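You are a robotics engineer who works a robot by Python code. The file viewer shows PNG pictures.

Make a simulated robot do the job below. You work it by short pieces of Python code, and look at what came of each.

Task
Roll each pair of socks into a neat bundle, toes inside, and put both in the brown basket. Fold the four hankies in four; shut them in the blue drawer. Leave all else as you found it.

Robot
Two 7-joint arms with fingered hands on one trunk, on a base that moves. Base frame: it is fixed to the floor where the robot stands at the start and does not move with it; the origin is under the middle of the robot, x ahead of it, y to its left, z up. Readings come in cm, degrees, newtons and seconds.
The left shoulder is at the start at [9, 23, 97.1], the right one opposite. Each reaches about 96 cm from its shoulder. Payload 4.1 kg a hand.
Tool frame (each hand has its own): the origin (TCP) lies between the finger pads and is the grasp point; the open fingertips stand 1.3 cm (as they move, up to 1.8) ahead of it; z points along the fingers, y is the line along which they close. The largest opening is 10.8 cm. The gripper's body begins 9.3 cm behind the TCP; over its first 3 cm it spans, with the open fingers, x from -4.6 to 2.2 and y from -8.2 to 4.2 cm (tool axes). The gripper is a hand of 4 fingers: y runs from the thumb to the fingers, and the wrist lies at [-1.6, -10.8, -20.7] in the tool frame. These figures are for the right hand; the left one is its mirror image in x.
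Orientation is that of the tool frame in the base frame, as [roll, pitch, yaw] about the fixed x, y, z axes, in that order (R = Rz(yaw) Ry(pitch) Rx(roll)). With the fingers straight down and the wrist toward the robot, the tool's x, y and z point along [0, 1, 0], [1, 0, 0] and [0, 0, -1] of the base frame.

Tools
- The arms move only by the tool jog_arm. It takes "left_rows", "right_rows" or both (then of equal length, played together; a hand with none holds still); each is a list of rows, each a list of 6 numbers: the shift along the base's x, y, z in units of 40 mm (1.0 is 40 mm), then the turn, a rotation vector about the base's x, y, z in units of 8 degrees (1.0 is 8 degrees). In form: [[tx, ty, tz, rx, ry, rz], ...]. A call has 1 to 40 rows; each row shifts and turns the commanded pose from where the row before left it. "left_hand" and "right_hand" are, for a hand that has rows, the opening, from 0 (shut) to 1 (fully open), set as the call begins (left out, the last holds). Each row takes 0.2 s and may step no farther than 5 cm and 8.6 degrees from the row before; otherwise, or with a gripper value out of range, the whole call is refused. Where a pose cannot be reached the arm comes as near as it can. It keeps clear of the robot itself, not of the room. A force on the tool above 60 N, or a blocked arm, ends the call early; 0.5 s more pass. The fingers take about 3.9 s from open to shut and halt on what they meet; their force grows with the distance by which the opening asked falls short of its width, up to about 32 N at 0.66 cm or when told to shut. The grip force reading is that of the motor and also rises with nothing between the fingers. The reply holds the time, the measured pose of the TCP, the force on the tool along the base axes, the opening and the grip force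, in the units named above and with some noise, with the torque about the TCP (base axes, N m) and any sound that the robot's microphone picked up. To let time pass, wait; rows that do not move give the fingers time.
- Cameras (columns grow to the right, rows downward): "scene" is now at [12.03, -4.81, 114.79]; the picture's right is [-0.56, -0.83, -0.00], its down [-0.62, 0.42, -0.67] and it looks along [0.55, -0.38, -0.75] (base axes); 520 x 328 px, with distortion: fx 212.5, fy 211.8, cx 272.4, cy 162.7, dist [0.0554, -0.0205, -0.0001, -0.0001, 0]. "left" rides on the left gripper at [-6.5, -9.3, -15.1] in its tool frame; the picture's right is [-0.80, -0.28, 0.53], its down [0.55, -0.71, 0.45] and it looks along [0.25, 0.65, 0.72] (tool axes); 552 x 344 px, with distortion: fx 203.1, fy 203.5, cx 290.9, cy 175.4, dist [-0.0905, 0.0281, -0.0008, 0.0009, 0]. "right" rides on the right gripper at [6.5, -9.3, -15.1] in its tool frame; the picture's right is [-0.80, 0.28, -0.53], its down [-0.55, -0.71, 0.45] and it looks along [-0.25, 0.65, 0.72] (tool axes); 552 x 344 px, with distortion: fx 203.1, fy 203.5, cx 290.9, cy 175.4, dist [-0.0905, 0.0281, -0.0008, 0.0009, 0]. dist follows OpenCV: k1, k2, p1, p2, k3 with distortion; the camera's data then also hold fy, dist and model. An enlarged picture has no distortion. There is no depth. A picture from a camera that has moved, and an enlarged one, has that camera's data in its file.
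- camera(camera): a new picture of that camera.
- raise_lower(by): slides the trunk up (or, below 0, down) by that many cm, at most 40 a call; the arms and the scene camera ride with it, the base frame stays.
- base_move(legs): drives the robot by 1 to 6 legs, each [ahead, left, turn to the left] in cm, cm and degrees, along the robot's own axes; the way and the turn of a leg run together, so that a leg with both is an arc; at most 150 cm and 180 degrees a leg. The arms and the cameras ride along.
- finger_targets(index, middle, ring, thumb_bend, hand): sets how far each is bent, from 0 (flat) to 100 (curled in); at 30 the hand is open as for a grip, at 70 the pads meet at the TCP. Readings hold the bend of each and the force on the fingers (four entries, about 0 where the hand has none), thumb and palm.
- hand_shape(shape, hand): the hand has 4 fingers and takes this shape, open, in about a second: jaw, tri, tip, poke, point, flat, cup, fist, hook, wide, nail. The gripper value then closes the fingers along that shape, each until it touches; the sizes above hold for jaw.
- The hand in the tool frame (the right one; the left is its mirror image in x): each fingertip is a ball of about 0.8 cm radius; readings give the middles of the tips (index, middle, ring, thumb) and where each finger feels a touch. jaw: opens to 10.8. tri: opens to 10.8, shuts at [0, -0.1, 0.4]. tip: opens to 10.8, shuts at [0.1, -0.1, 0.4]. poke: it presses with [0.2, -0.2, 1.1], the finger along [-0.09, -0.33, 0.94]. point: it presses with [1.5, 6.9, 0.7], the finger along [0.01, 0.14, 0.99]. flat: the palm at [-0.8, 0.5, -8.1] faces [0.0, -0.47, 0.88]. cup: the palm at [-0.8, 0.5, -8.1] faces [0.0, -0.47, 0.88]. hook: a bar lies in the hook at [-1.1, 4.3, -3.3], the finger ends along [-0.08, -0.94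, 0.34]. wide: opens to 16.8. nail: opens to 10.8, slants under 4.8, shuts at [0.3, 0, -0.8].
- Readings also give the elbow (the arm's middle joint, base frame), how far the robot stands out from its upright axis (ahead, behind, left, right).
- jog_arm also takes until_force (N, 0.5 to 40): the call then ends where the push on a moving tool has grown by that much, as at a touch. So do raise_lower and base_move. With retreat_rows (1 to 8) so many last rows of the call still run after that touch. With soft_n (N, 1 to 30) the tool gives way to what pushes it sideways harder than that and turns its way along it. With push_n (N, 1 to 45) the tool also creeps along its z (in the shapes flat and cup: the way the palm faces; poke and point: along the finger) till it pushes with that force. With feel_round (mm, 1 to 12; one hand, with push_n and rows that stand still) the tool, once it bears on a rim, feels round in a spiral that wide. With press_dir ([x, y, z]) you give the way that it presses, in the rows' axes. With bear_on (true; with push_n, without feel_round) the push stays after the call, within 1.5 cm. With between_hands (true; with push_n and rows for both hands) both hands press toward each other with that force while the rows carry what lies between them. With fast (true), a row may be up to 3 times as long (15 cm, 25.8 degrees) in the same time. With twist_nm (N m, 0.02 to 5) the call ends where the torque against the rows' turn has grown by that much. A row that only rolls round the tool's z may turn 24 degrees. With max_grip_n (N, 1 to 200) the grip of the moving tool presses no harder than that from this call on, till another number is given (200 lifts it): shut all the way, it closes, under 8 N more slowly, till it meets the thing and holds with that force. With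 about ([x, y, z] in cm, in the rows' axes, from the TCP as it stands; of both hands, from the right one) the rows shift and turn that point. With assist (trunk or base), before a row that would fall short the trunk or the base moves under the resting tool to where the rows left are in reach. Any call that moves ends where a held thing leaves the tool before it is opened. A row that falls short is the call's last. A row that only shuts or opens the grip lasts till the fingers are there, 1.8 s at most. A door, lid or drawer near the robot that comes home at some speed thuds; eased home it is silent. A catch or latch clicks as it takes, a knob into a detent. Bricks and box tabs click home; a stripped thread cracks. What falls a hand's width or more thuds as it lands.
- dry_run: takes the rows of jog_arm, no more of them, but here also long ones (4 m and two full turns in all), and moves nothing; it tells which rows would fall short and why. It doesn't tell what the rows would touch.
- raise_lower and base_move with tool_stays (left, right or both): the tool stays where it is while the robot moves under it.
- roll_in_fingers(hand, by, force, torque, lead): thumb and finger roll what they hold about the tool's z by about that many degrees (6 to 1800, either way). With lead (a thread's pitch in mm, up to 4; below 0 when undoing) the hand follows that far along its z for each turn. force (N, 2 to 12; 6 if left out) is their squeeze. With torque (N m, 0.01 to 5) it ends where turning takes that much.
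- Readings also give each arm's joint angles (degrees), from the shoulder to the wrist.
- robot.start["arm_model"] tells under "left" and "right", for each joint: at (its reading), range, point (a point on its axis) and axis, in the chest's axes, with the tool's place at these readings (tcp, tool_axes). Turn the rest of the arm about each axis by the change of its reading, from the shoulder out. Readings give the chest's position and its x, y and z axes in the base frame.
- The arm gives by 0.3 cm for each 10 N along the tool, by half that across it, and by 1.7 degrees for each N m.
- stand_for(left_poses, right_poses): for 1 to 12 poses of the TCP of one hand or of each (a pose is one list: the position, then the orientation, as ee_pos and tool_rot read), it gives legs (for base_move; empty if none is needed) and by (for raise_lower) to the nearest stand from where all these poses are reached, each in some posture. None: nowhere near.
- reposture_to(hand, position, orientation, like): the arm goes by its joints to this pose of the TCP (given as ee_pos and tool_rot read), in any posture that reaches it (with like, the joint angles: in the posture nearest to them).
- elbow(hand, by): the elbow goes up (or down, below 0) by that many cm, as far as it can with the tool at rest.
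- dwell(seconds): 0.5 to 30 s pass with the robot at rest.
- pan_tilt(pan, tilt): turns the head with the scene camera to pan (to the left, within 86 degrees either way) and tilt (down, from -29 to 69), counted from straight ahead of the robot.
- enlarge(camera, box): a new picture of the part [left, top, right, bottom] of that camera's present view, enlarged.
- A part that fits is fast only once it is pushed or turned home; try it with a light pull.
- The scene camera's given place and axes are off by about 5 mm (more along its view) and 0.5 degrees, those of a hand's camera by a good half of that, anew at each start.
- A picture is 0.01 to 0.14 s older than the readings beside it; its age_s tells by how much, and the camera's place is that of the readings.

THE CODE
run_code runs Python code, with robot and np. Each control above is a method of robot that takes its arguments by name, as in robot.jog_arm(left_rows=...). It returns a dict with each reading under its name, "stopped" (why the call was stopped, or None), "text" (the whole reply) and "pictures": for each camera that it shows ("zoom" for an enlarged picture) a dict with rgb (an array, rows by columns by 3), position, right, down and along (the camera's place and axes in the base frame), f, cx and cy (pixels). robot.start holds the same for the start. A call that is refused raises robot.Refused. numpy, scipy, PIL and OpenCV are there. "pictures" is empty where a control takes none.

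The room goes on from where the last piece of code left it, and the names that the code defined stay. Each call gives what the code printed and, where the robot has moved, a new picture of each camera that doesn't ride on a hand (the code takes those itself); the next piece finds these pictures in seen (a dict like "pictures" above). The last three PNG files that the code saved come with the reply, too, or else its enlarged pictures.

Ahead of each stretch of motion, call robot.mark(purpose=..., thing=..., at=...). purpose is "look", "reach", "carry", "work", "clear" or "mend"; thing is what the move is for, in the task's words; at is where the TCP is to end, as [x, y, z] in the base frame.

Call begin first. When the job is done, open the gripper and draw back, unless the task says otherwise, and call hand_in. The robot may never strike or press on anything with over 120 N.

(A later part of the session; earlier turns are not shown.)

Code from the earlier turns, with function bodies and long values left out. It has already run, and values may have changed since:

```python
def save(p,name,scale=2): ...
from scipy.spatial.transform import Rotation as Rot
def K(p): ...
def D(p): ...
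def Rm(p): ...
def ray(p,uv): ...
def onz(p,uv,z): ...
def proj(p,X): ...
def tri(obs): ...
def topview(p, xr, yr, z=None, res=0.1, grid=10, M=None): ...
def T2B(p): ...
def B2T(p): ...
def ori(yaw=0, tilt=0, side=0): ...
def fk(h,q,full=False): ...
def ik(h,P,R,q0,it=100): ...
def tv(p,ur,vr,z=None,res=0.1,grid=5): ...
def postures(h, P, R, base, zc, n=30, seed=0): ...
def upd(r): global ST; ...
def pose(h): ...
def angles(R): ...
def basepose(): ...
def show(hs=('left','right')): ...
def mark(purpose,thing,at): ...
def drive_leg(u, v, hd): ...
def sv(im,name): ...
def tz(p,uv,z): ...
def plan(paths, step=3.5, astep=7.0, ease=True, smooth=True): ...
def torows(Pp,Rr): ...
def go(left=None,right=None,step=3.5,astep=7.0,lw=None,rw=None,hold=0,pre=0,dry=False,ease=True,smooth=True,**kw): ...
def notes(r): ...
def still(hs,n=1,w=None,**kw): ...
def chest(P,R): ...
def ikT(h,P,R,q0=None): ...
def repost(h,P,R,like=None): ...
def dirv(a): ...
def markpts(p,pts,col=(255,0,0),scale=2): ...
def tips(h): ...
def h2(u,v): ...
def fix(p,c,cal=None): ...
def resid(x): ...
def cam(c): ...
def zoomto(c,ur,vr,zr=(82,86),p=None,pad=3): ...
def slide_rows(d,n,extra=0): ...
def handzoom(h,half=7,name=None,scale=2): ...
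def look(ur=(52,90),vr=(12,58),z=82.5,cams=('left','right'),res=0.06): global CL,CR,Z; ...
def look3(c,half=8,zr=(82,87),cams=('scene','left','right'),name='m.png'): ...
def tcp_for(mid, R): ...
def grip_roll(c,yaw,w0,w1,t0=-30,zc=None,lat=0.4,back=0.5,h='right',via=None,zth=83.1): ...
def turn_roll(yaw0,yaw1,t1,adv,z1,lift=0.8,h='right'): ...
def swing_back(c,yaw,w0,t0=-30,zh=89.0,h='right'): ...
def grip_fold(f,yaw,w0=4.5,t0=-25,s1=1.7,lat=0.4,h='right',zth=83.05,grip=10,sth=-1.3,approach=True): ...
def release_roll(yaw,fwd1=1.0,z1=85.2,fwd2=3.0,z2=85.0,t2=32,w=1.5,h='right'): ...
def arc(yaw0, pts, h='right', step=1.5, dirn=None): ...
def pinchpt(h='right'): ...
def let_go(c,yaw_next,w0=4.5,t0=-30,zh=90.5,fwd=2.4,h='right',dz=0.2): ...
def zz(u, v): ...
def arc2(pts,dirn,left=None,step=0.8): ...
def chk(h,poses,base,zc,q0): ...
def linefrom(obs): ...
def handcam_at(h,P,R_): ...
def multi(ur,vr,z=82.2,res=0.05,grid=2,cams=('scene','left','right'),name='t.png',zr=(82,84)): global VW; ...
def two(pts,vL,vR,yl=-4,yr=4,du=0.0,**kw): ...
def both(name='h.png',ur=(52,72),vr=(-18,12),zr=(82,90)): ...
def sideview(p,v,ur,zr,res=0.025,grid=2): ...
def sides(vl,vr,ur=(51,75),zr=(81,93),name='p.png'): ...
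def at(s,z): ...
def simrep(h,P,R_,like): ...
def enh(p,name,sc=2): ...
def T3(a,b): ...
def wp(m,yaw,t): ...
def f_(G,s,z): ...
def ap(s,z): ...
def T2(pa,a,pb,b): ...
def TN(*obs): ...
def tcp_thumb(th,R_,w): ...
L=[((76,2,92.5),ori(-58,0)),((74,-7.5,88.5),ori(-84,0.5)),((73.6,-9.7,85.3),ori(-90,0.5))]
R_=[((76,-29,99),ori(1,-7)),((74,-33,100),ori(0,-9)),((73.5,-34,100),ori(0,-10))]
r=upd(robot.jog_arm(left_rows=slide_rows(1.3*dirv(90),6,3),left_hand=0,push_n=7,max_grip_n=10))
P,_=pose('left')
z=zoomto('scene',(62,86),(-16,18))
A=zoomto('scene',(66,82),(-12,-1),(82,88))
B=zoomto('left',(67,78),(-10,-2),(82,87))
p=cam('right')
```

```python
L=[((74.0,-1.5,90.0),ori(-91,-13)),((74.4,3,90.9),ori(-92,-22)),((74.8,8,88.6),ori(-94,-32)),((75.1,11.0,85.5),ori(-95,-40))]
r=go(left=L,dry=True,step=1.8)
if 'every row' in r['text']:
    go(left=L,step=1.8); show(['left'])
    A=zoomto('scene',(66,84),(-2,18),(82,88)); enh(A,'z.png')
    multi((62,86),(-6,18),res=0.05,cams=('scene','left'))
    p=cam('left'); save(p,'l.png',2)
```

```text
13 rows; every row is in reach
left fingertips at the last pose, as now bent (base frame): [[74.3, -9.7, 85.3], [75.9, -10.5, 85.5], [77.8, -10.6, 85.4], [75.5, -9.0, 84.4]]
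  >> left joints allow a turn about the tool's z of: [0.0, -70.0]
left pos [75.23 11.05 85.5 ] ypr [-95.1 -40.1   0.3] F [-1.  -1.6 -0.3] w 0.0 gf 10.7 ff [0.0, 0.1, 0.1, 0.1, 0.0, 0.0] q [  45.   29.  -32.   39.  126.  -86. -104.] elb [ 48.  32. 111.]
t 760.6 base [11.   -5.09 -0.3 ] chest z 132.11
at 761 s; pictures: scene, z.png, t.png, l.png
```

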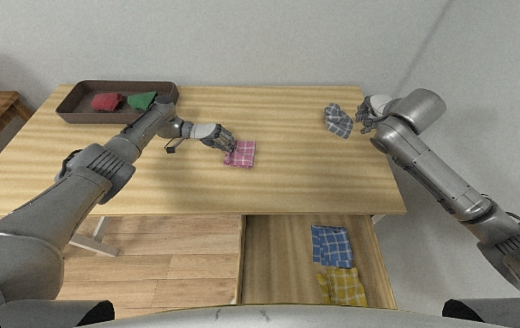

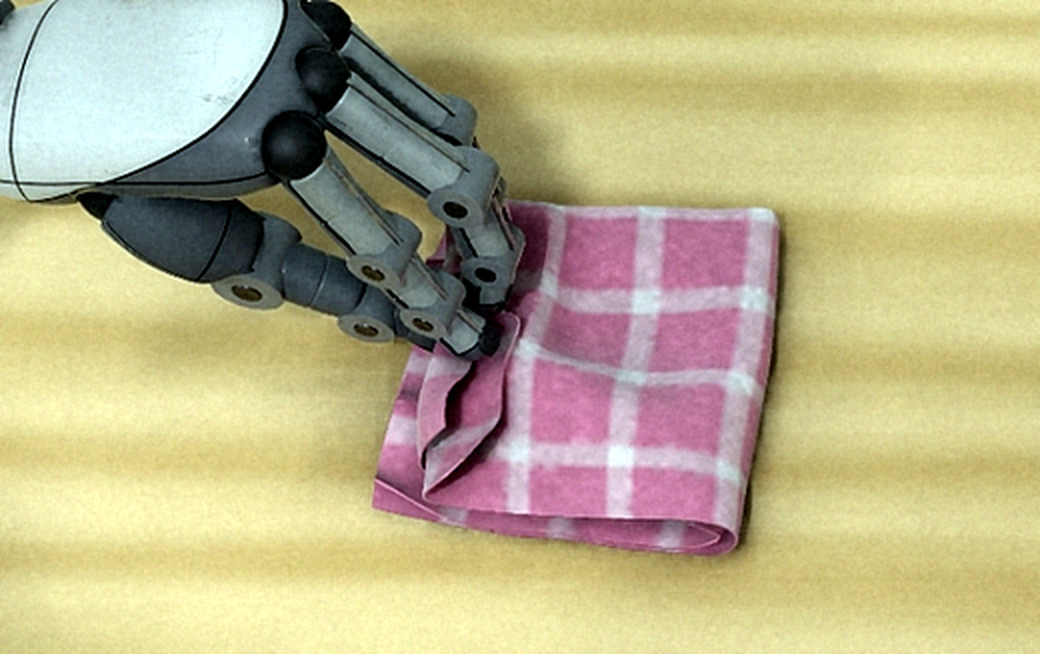

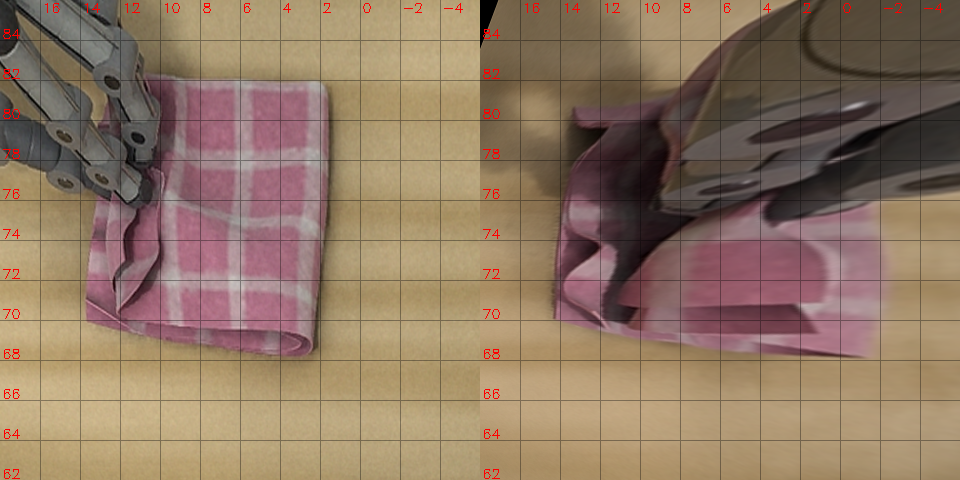

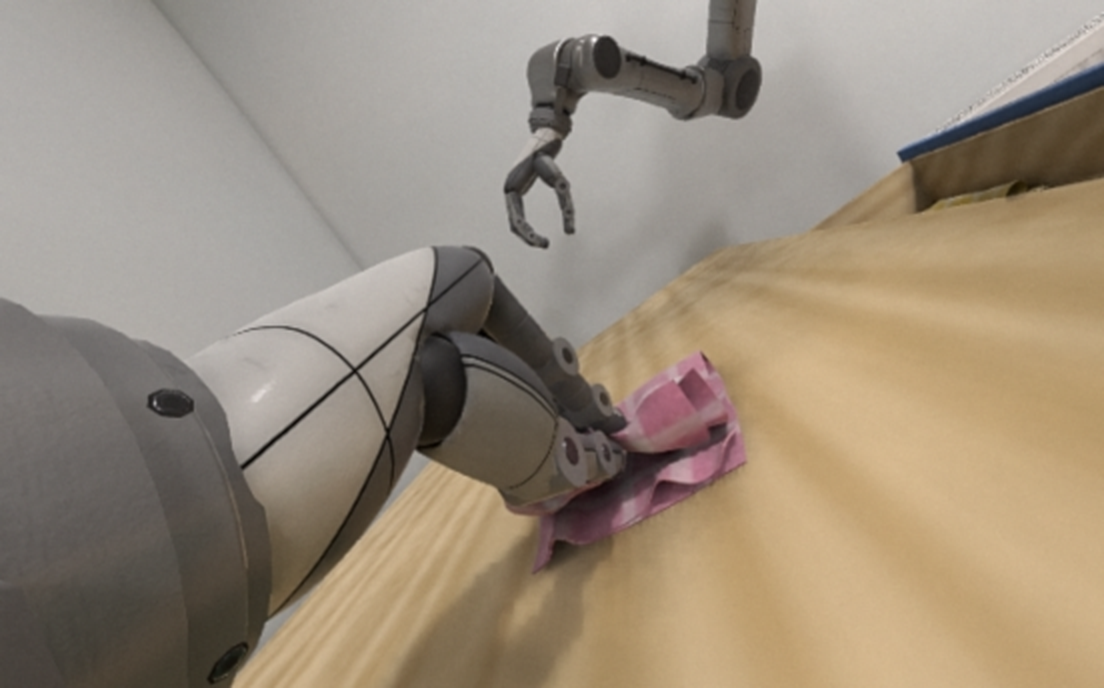

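```python
go(left=[((75.1,12.1,85.2),ori(-95,-38))],step=0.6)
still(['left'],3,w=2.6)
mark('clear','pink hankie',(75.3,17,89))
go(left=[((75.2,13.5,84.8),ori(-95,-32)),((75.4,16.0,84.6),ori(-95,-28)),((75.5,18.0,85.8),ori(-95,-25)),((75.3,17.5,89.5),ori(-95,-18))],step=1.2)
show(['left'])
A=zoomto('scene',(66,84),(-2,18),(82,88)); enh(A,'z.png')
multi((62,86),(-6,18),res=0.05,cams=('scene','left'))
B=zoomto('left',(67,82),(0,16),(82,85)); enh(B,'l.png')
```

```text
>> left joints allow a turn about the tool's z of: [10.0, -70.0]
  >> left_mean force: [-0.72, -1.98, -0.57]
  >> right_mean force: [1.74, -0.69, 0.13]
  >> left joints allow a turn about the tool's z of: [10.0, -70.0]
  >> left joints allow a turn about the tool's z of: [110.0, -50.0]
left pos [75.2  17.51 89.54] ypr [-95.2 -18.    0. ] F [ 0.2 -0.8 -2.2] w 2.7 gf 0.1 ff [0.1, 0.0, 0.0, 0.0, 0.0, 0.1] q [ 45.  46. -44.  70. 118. -72. -83.] elb [ 46.  41. 115.]
t 766.9 base [11.   -5.09 -0.3 ] chest z 131.96
at 767 s; pictures: scene, z.png, t.png, l.png
```

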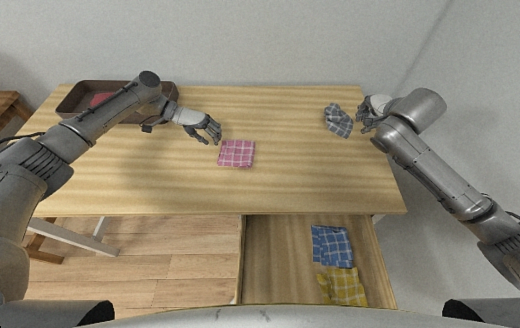

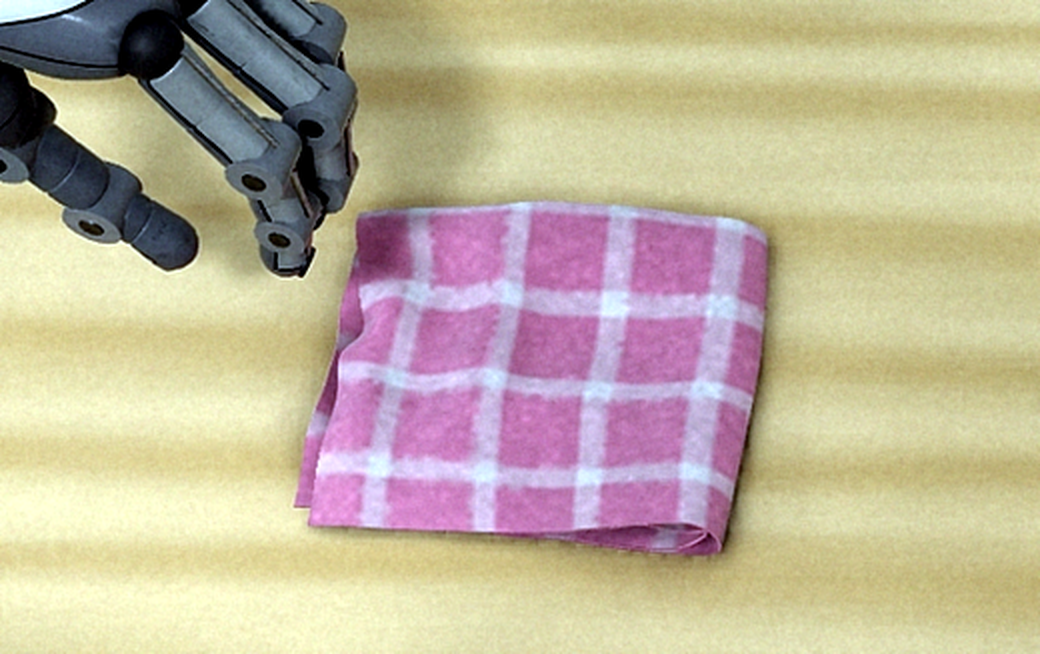

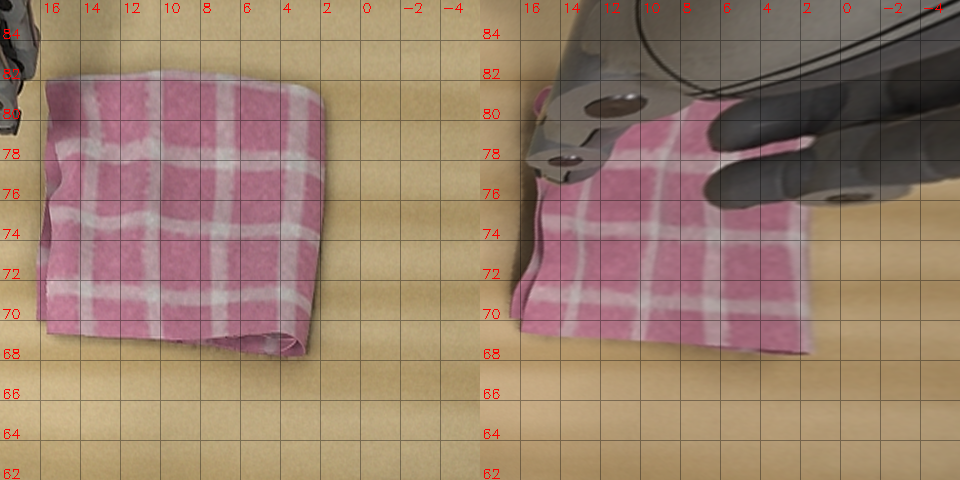

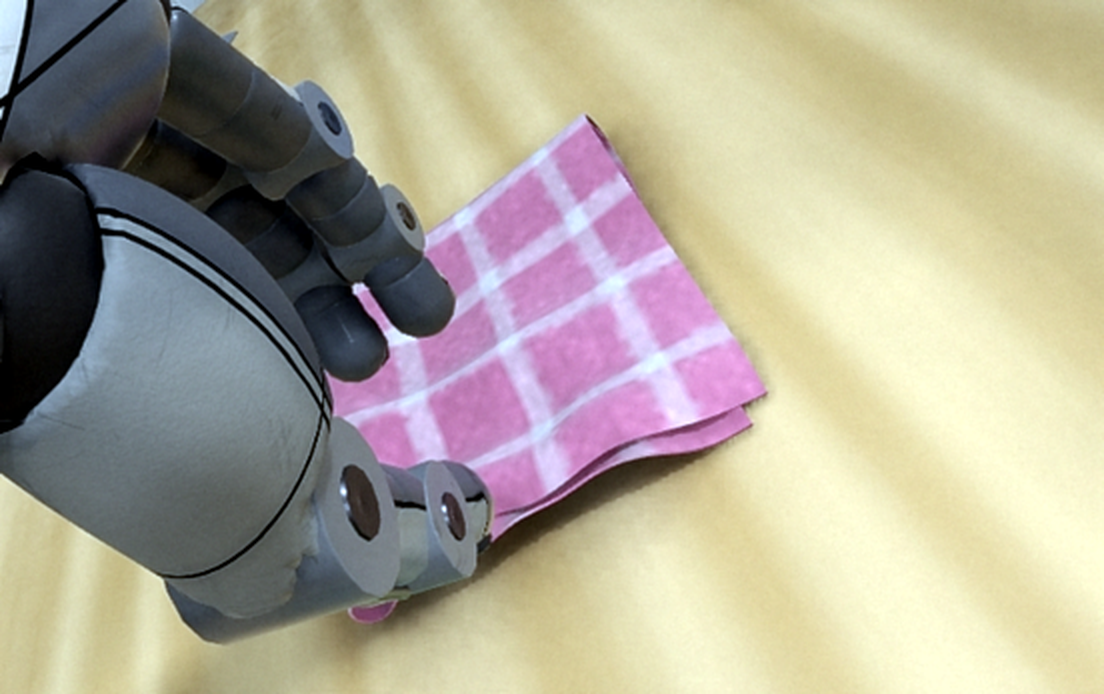

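```python
mark('reach','pink hankie',(74.3,3.8,83.9))
go(left=[((74.8,10,89.5),ori(-94.5,-9)),((74.3,4.2,86.8),ori(-94,-2.5)),((74.3,3.8,85.2),ori(-94,-1.5))],lw=3.7,step=2.2)
show(['left']); print(tips('left'))
multi((64,86),(-4,18),res=0.05,cams=('scene','left'))
p=cam('left'); save(p,'l.png',2)
```

```text
>> left joints allow a turn about the tool's z of: [130.0, -190.0]
left pos [74.31  3.75 85.21] ypr [-93.6  -1.2   0.2] F [ 0.1 -1.2 -0.4] w 3.7 gf 0.0 ff [0.0, 0.1, 0.1, 0.0, 0.1, 0.0] q [ 51.  36. -61.  82.  92. -57. -54.] elb [ 49.  35. 114.]
t 769.2 base [11.   -5.09 -0.3 ] chest z 132.12
[[73.26  1.2  84.81]
 [75.06  1.16 84.81]
 [76.81  0.95 85.12]
 [74.72  6.37 84.94]]
at 769 s; pictures: scene, t.png, l.png
```

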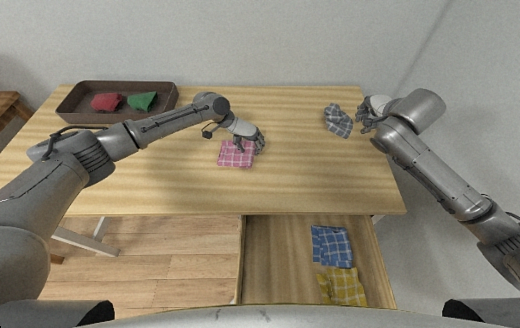

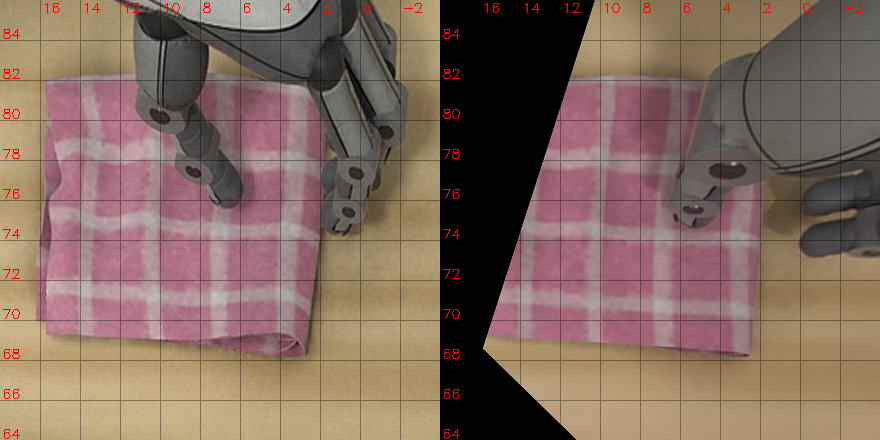

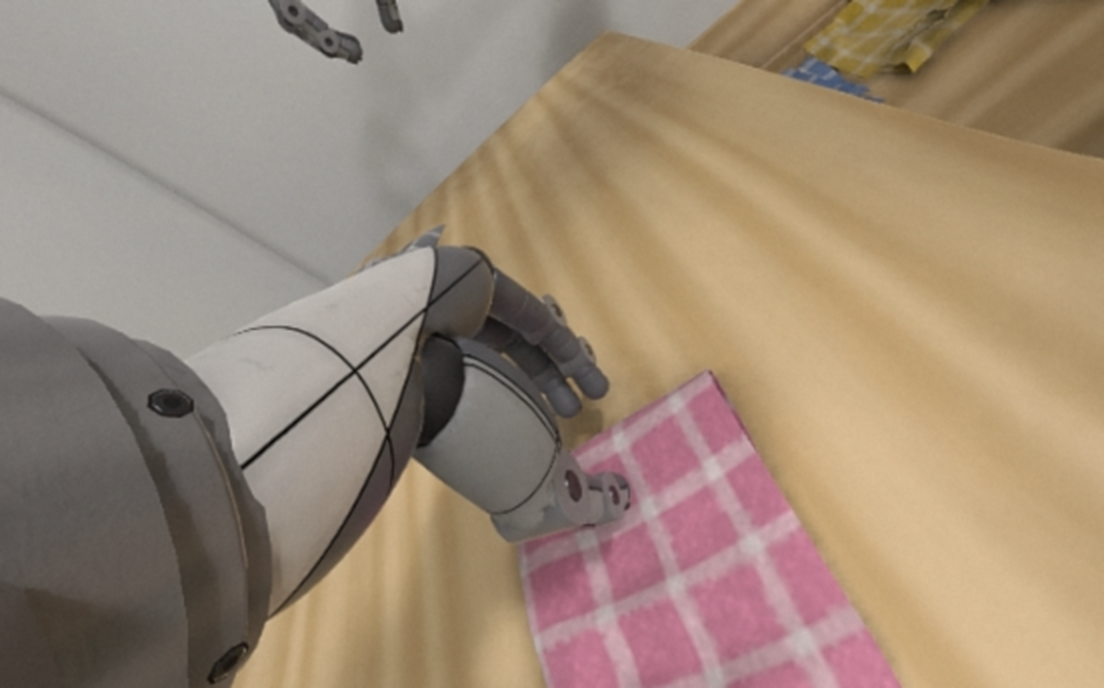

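```python
go(left=[((74.3,3.45,83.8),ori(-94,-1.5))],step=1.0)
still(['left'],5,push_n=7); show(['left'])
r=upd(robot.jog_arm(left_rows=slide_rows(1.2*dirv(86),6,3),left_hand=0,push_n=7,max_grip_n=10)); notes(r); show(['left'])
mark('carry','pink hankie',(43.3,-15,69.8))
P,_=pose('left')
go(left=[((74.2,P[1]+0.5,86),ori(-94,-2)),((73.5,P[1]+2.5,90.5),ori(-93,-4)),((71.5,P[1]+4.0,94.5),ori(-92,-8))],step=1.8)
show(['left'])
A=zoomto('scene',(62,82),(0,18),(82,95)); enh(A,'z.png')
p=cam('left'); save(p,'l.png',2)
```

```text
>> left joints allow a turn about the tool's z of: [80.0, -240.0]
  >> left_mean force: [-1.09, -0.49, 4.73]
  >> right_mean force: [2.49, 0.07, -0.04]
  >> left joints allow a turn about the tool's z of: [70.0, -230.0]
left pos [74.39  3.44 83.31] ypr [-94.   -1.4   0.3] F [-1.  -0.7  6.8] w 3.89 gf 0.1 ff [0.0, 0.0, 0.0, 0.1, 0.0, 0.0] q [ 50.  34. -61.  79.  92. -56. -57.] elb [ 49.  33. 114.]
t 771.5 base [11.   -5.09 -0.3 ] chest z 132.12
  >> left_mean force: [-1.96, -1.88, 7.79]
  >> right_mean force: [2.17, 0.0, 0.07]
  >> left joints allow a turn about the tool's z of: [70.0, -240.0]
left pos [74.55  4.51 83.35] ypr [-94.1  -1.6  -0.1] F [-0.9 -2.7  7.5] w 0.0 gf 9.6 ff [0.0, 0.0, 0.0, 0.0, 0.0, 0.0] q [ 50.  35. -60.  78.  94. -57. -58.] elb [ 49.  34. 114.]
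t 773.8 base [11.   -5.09 -0.3 ] chest z 132.12
  >> left joints allow a turn about the tool's z of: [150.0, -140.0]
left pos [71.4   8.67 94.14] ypr [-92.2  -8.2   0.2] F [-0.2 -2.3 -2.8] w 0.0 gf 10.5 ff [0.0, 0.0, 0.1, 0.0, 0.1, 0.0] q [ 47.  50. -52.  98. 101. -58. -52.] elb [ 46.  43. 118.]
t 776.1 base [11.   -5.09 -0.3 ] chest z 132.05
at 776 s; pictures: scene, z.png, l.png
```

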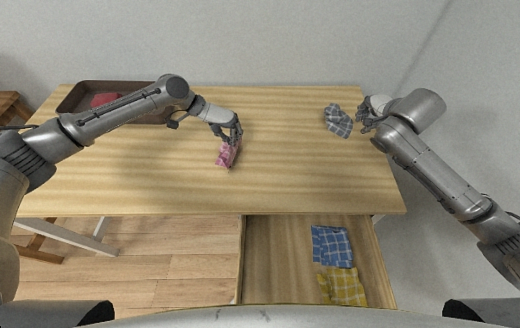

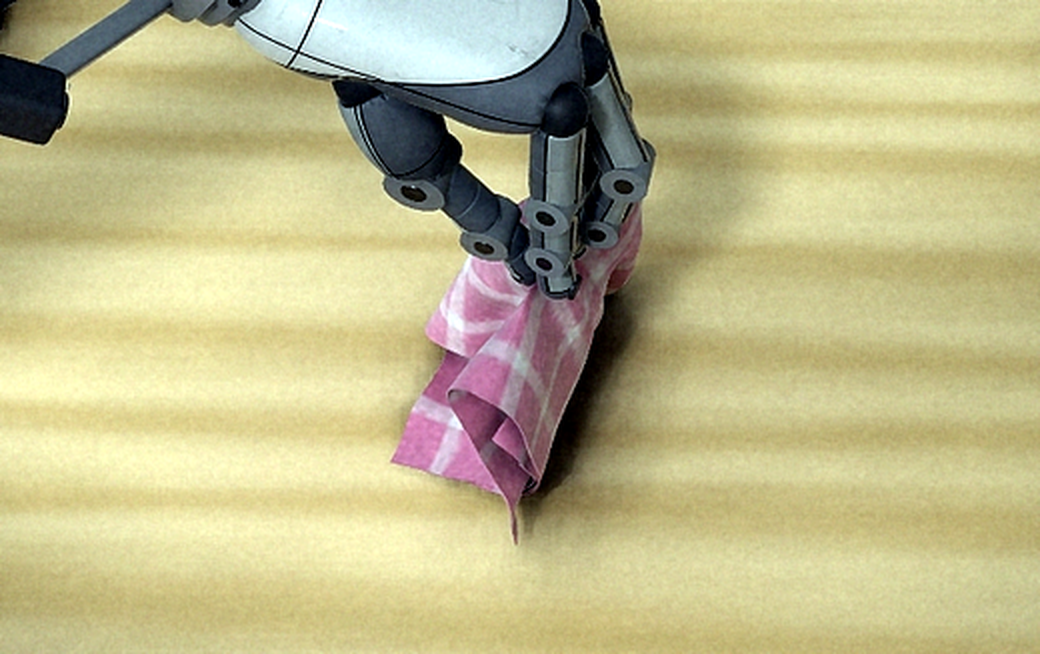

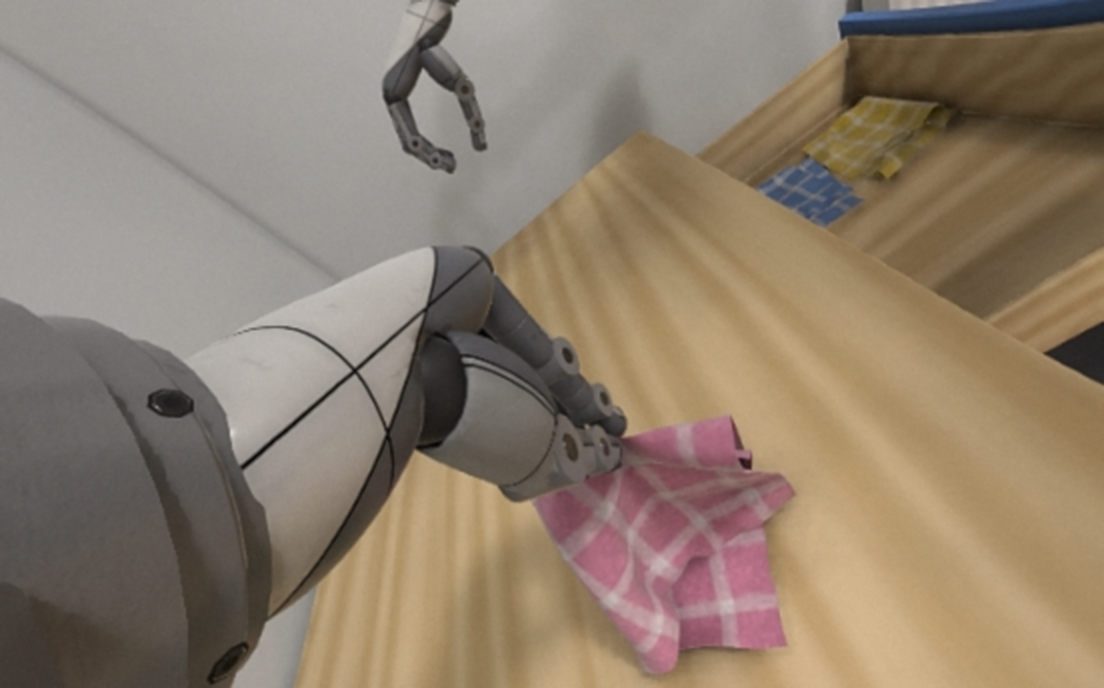

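```python
print(TN((A,(393,462)),(p,(786,646))))
print(TN((A,(516,545)),(p,(793,490))))
print(TN((A,(428,335)),(p,(655,673))))
print(TN((A,(450,395)),(p,(731,416))))
B=zoomto('left',(64,80),(4,14),(82,93)); enh(B,'l.png')
A2=zoomto('scene',(65,78),(4,14),(82,93)); enh(A2,'z.png')
pr=cam('right'); save(pr,'r.png',2)
```

```text
(array([70.1, 17. , 82. ]), [0.08, 0.08])
(array([65.4, 11. , 83.2]), [0.04, 0.04])
(array([76.8, 16.1, 82.6]), [0.38, 0.38])
(array([65.5, 11.6, 93.6]), [0.23, 0.23])
at 776 s; pictures: l.png, z.png, r.png
```

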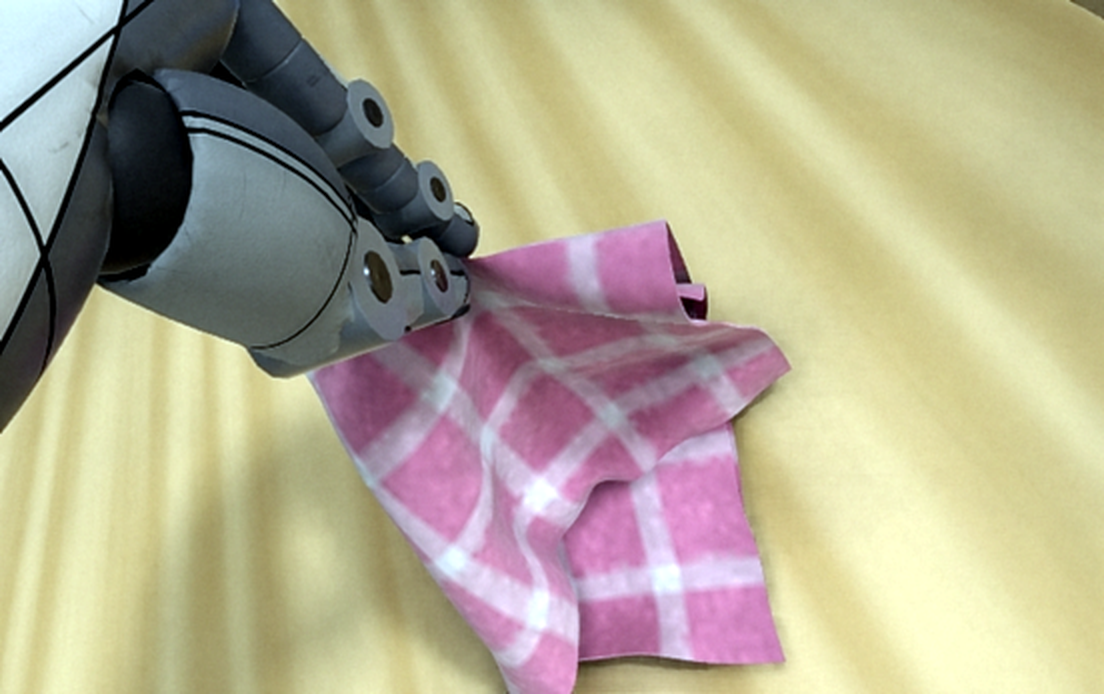

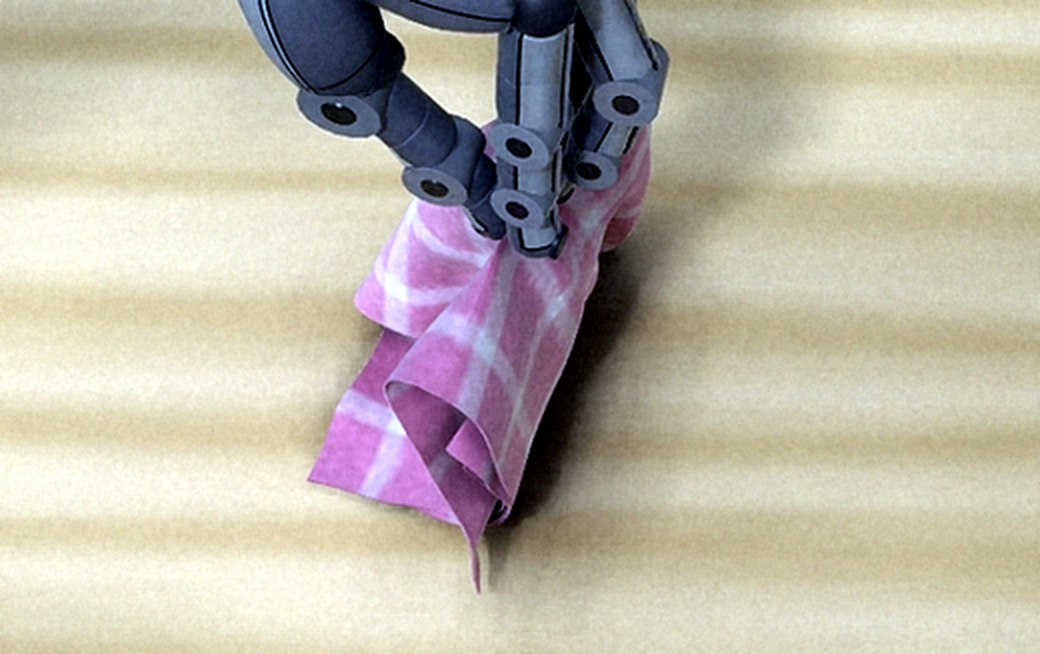

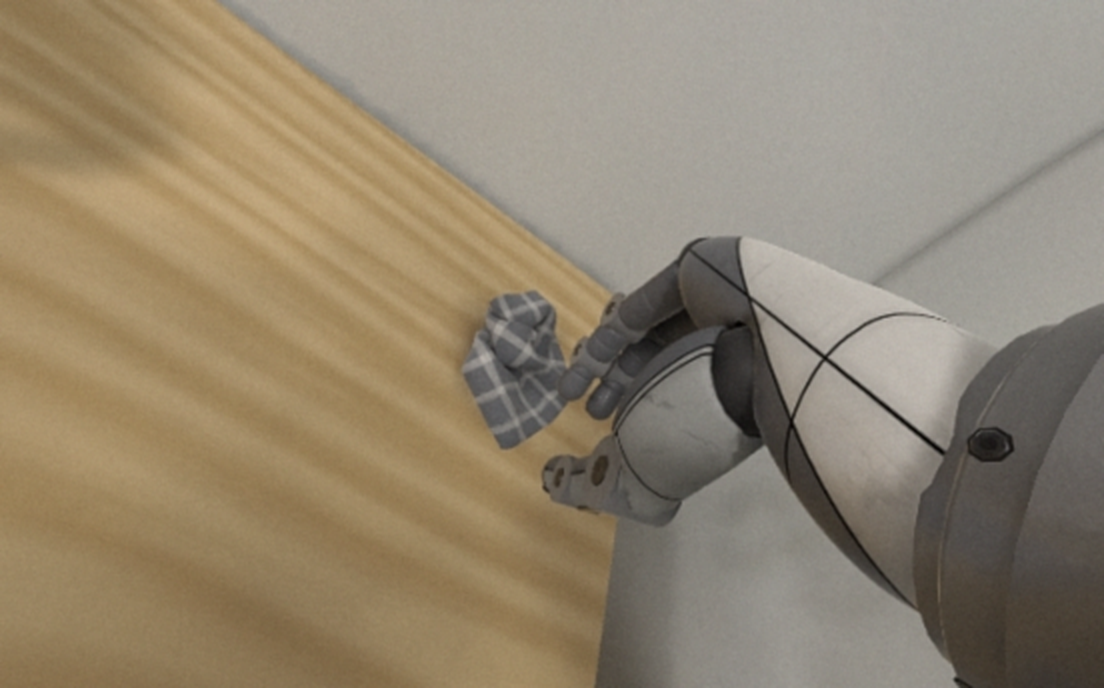

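```python
mark('mend','pink hankie',(74.3,1.2,84.3))
go(left=[((72.3,6.0,93.1),ori(-92.5,-5)),((73.2,3.5,90.6),ori(-93,-1)),((74,1.9,87.4),ori(-94,2)),((74.3,1.3,84.8),ori(-94,2))],step=1.3)
show(['left'])
A=zoomto('scene',(64,84),(-2,18),(82,86)); enh(A,'z.png')
multi((62,86),(-6,20),res=0.05,cams=('scene','left'))
p=cam('left'); save(p,'l.png',2)
```

```text
>> left joints allow a turn about the tool's z of: [70.0, -190.0]
left pos [74.28  1.25 84.75] ypr [-94.2   2.   -0.4] F [-2.  -1.6 -0.5] w 0.0 gf 10.3 ff [0.1, 0.0, 0.0, 0.0, 0.1, 0.0] q [ 52.  33. -62.  81.  88. -58. -49.] elb [ 50.  32. 114.]
t 779.2 base [11.   -5.09 -0.3 ] chest z 132.05
at 779 s; pictures: scene, z.png, t.png, l.png
```

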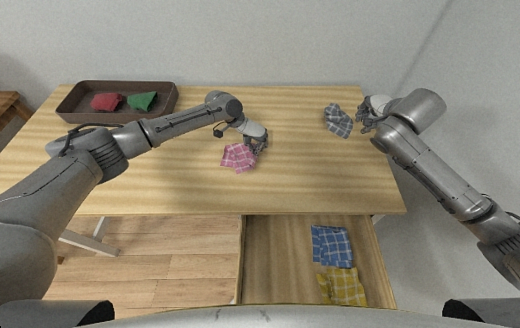

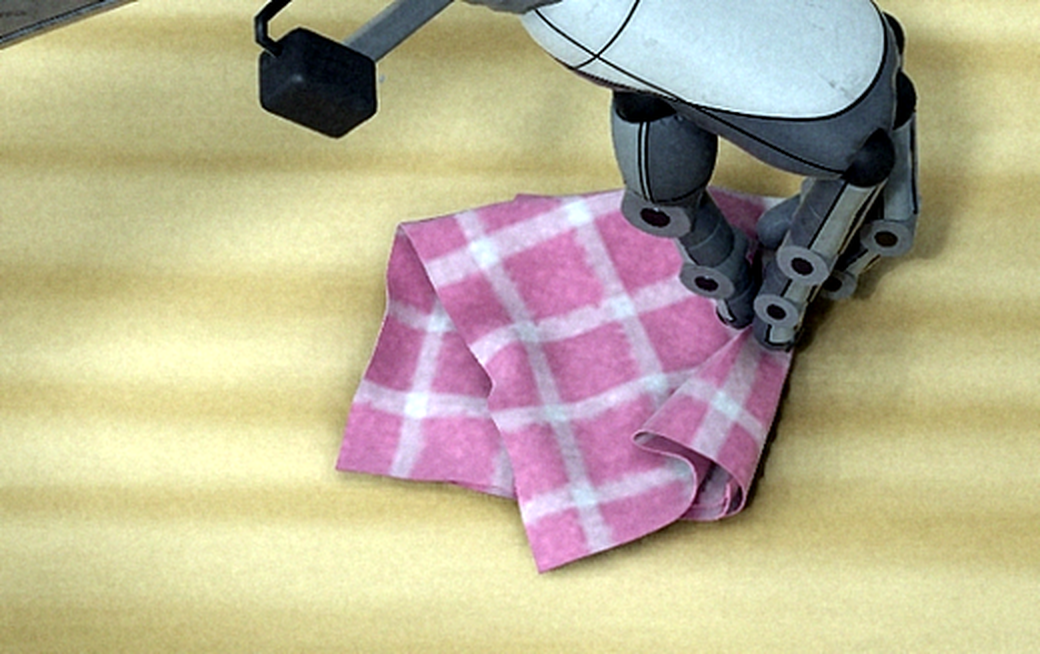

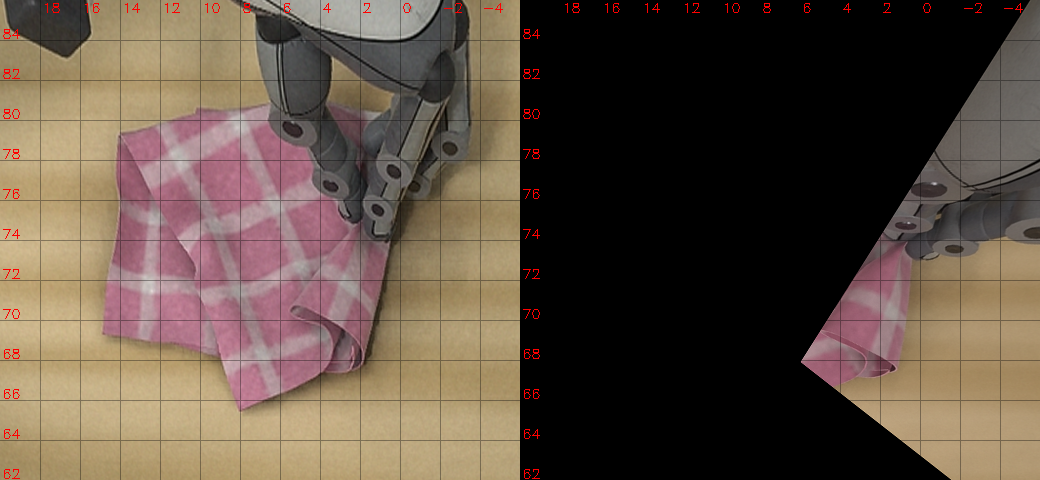

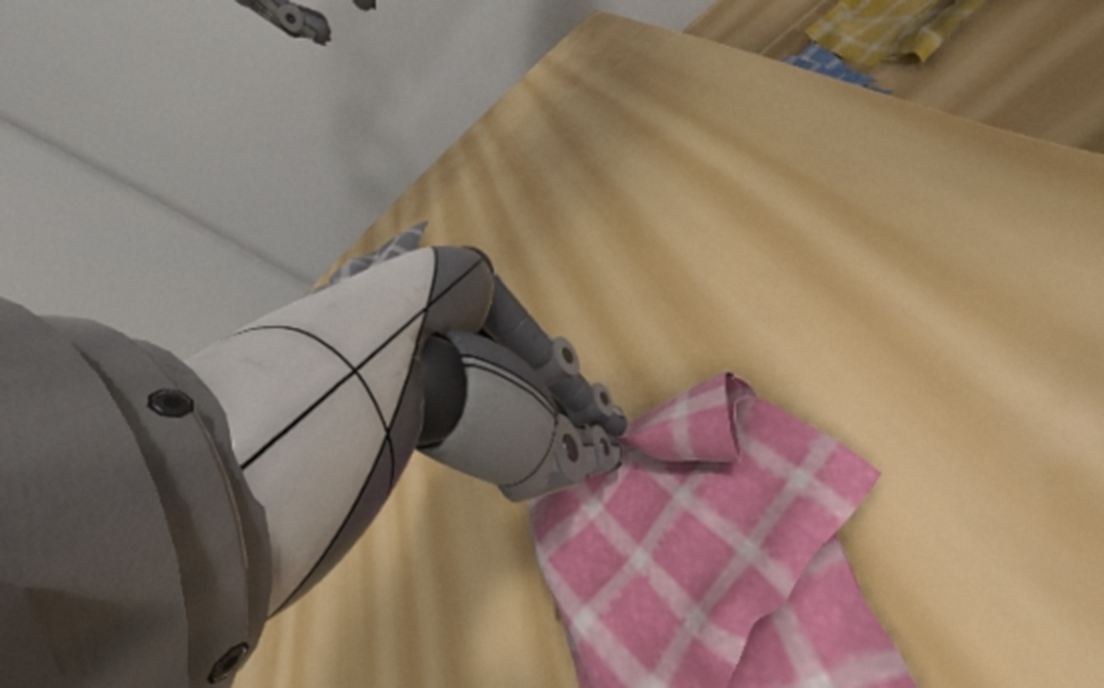

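```python
still(['left'],3,w=2.2)
go(left=[((74.1,2.0,86.6),ori(-93,1)),((73.6,5.5,87.6),ori(-87,0)),((73.3,7.8,86.2),ori(-83,0))],step=1.6)
show(['left']); print(tips('left'))
A=zoomto('scene',(64,84),(-2,18),(82,86)); enh(A,'z.png')
multi((62,86),(-6,20),res=0.05,cams=('scene','left'))
p=cam('left'); save(p,'l.png',2)
```

```text
>> left_mean force: [-2.44, -1.0, -0.63]
  >> right_mean force: [1.86, -1.01, 1.49]
  >> left joints allow a turn about the tool's z of: [70.0, -190.0]
  >> left joints allow a turn about the tool's z of: [150.0, -170.0]
left pos [73.26  7.89 86.11] ypr [-82.9   0.    0. ] F [ 0.5 -3.6  1.2] w 2.27 gf 0.0 ff [0.0, 0.0, 0.0, 0.0, 0.0, 0.0] q [ 47.  43. -60.  92.  85. -52. -39.] elb [ 46.  39. 115.]
t 782.3 base [11.   -5.09 -0.3 ] chest z 132.12
[[72.54  5.88 85.72]
 [74.37  6.22 85.72]
 [76.1   6.29 86.06]
 [73.13  9.82 85.86]]
at 782 s; pictures: scene, z.png, t.png, l.png
```

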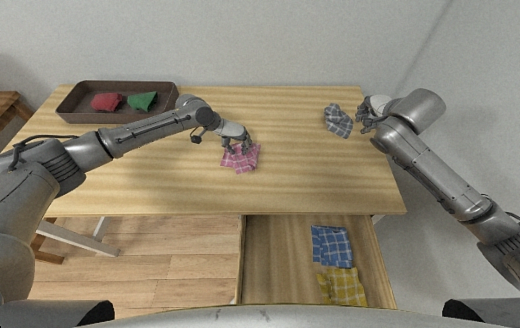

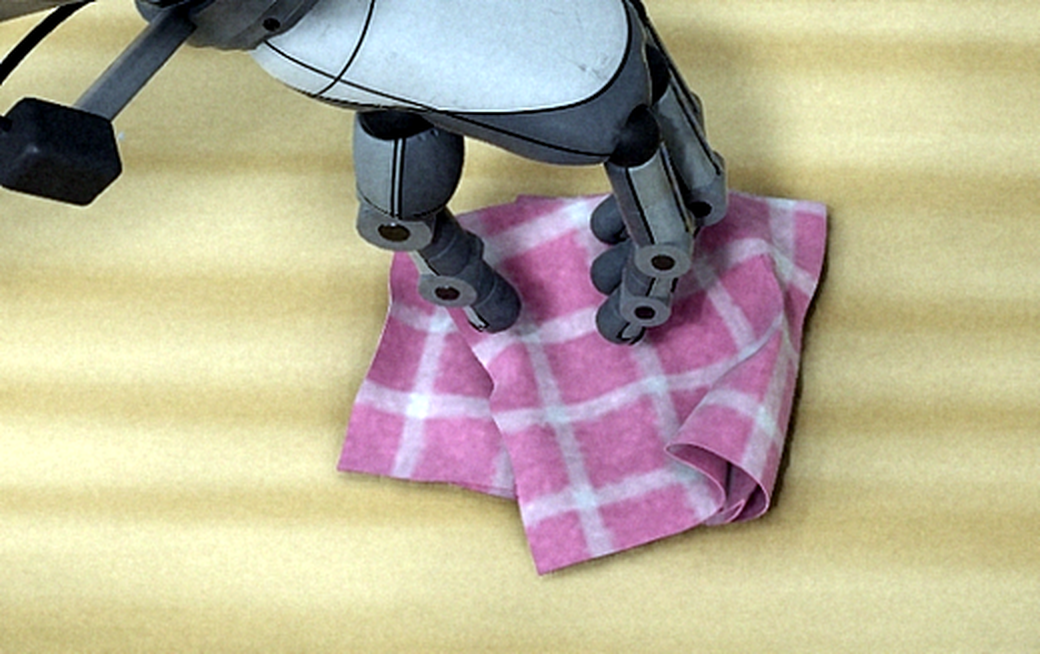

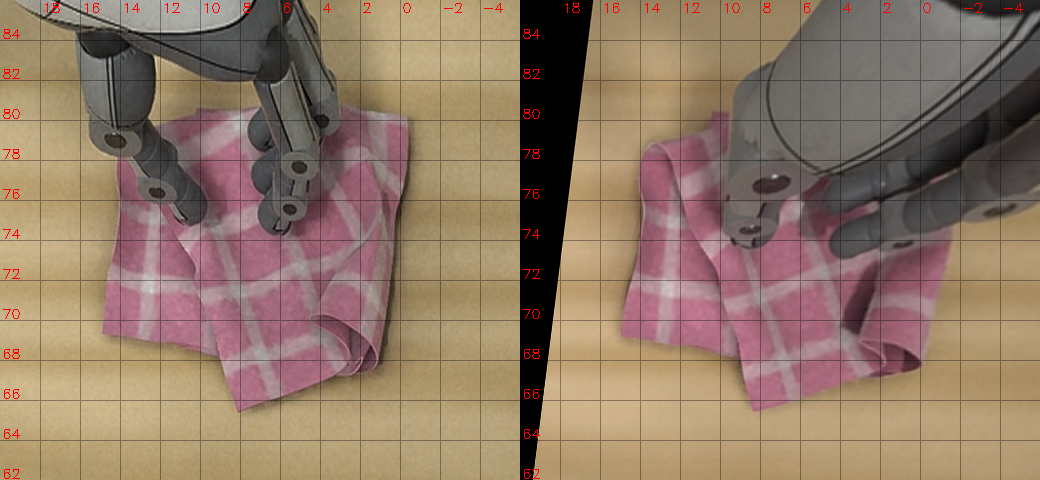

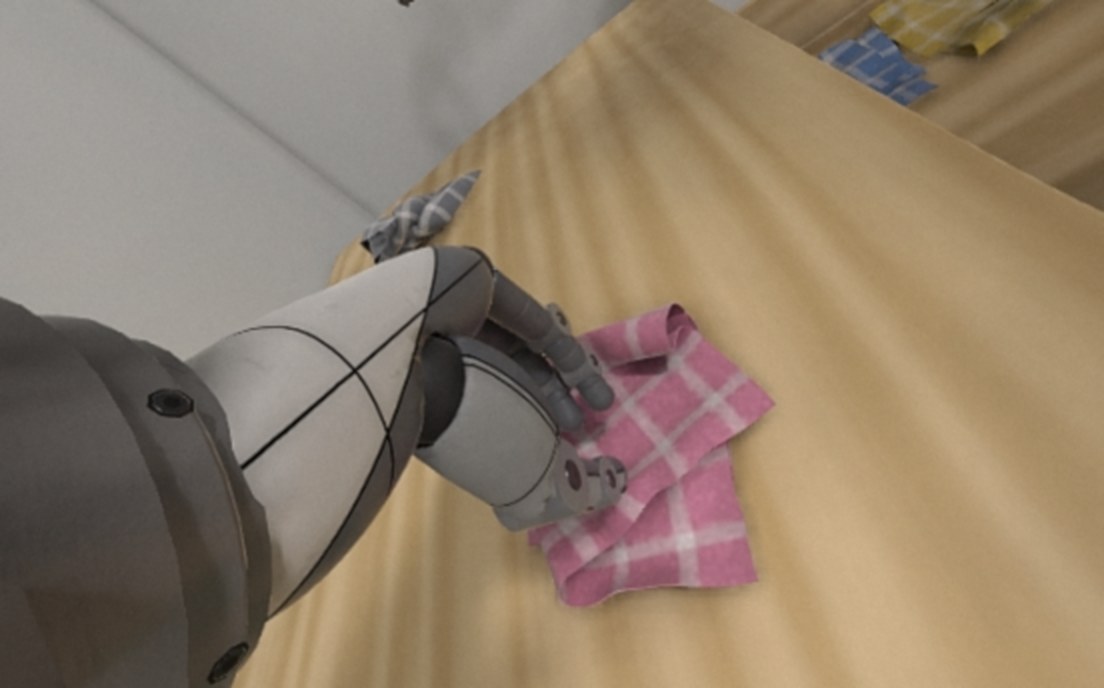

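```python
go(left=[((72.9,7.5,84.0),ori(-83,0))],step=1.0)
still(['left'],4,push_n=3); show(['left'])
P0,R0_=pose('left'); apex=np.array([80.2,-0.4,P0[2]])
def swing(a): 
    Rz=Rot.from_euler('z',a,degrees=True).as_matrix(); return (apex+Rz@(P0-apex),ori(-83+a,0))
go(left=[swing(-6),swing(-12)],step=0.5,push_n=3); show(['left'])
A=zoomto('scene',(64,84),(-2,18),(82,86)); enh(A,'z.png')
multi((62,86),(-6,20),res=0.05,cams=('scene','left'))
```

```text
>> left joints allow a turn about the tool's z of: [150.0, -180.0]
  >> left_mean force: [-0.83, -1.28, 0.71]
  >> right_mean force: [1.99, -0.77, 1.55]
  >> left joints allow a turn about the tool's z of: [150.0, -180.0]
left pos [72.88  7.45 83.84] ypr [-82.9   0.1   0.1] F [ 0.1 -1.1 -0.1] w 2.27 gf 0.1 ff [0.0, 0.0, 0.1, 0.0, 0.0, 0.1] q [ 46.  42. -61.  90.  84. -51. -40.] elb [ 46.  38. 114.]
t 784.4 base [11.   -5.09 -0.3 ] chest z 132.12
  >> left joints allow a turn about the tool's z of: [120.0, -240.0]
left pos [74.71  8.72 83.35] ypr [-95.   -0.2  -0.1] F [-2.2 -2.6  3.9] w 2.3 gf 0.1 ff [0.1, 0.0, 0.0, 0.1, 0.0, 0.0] q [ 49.  38. -59.  78.  95. -60. -62.] elb [ 48.  36. 114.]
t 786.0 base [11.   -5.09 -0.3 ] chest z 132.13
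at 786 s; pictures: scene, z.png, t.png
```

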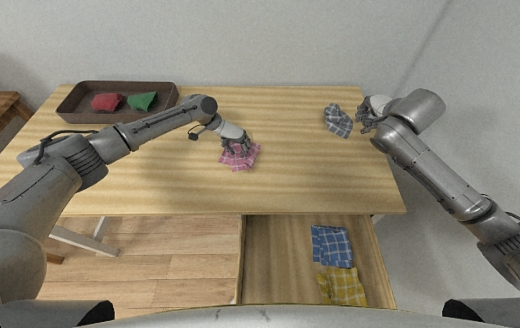

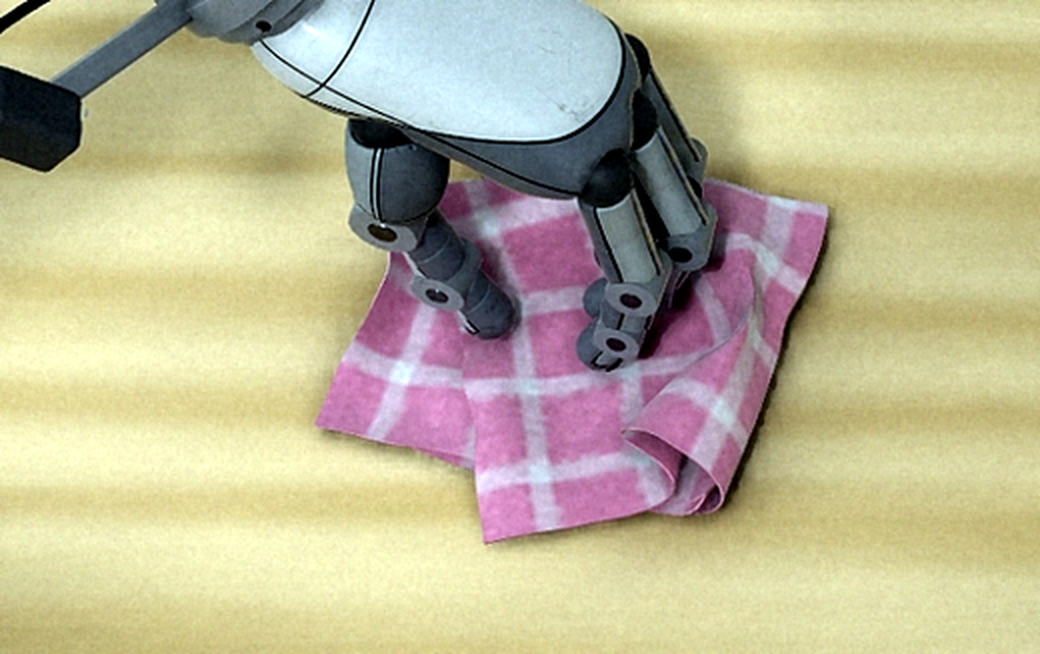

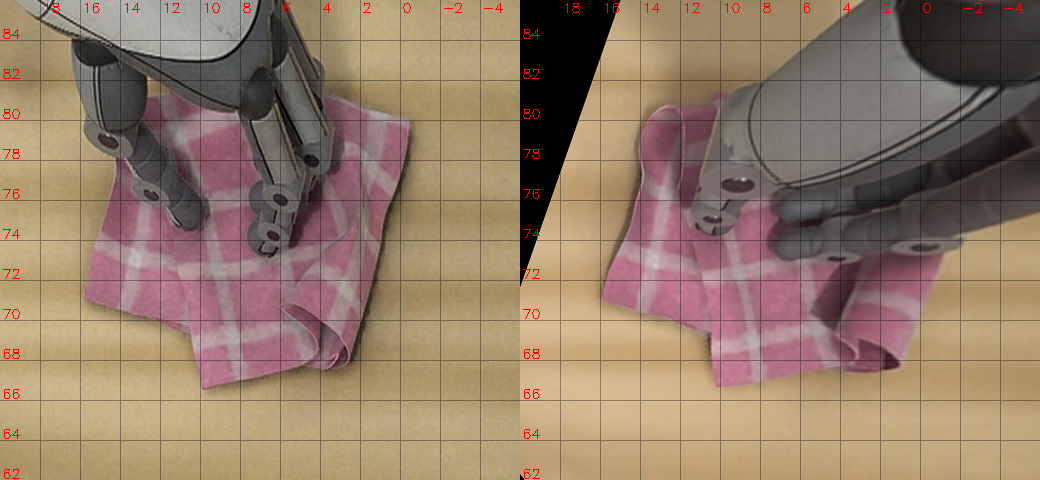

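```python
Rr=ori(-80,-36)
Pt=tcp_thumb(np.array([78.0,18.0,85.0]),Rr,3.4); print(Pt)
L=[((74.8,9.2,86.3),ori(-93,-3)),((76.5,13,88.2),ori(-87,-20)),(Pt,Rr)]
r=go(left=L,dry=True,step=2)
if 'every row' in r['text']:
    go(left=L,step=2,lw=3.4); show(['left']); print(tips('left'))
    A=zoomto('scene',(64,84),(-2,18),(82,86)); enh(A,'z.png')
    multi((62,86),(-6,20),res=0.05,cams=('scene','left'))
    B=zoomto('left',(66,82),(6,16),(82,86)); enh(B,'l.png')
```

```text
[78.33 16.15 86.67]
8 rows; every row is in reach
left fingertips at the last pose, as now bent (base frame): [[78.8, -7.1, 87.3], [80.7, -7.2, 87.2], [82.4, -7.2, 87.6], [80.1, -4.1, 85.2]]
  >> left joints allow a turn about the tool's z of: [20.0, -50.0]
left pos [78.36 16.24 86.47] ypr [-80.  -36.    0.2] F [-0.8 -1.3 -0.7] w 3.54 gf 0.1 ff [0.0, 0.0, 0.0, 0.0, 0.0, 0.0] q [ 38.  37. -29.  54. 124. -70. -94.] elb [ 44.  37. 110.]
t 788.1 base [11.   -5.09 -0.3 ] chest z 132.12
[[77.84 13.88 87.67]
 [79.69 14.31 87.58]
 [81.38 14.72 88.04]
 [78.22 18.17 84.74]]
at 788 s; pictures: scene, z.png, t.png, l.png
```

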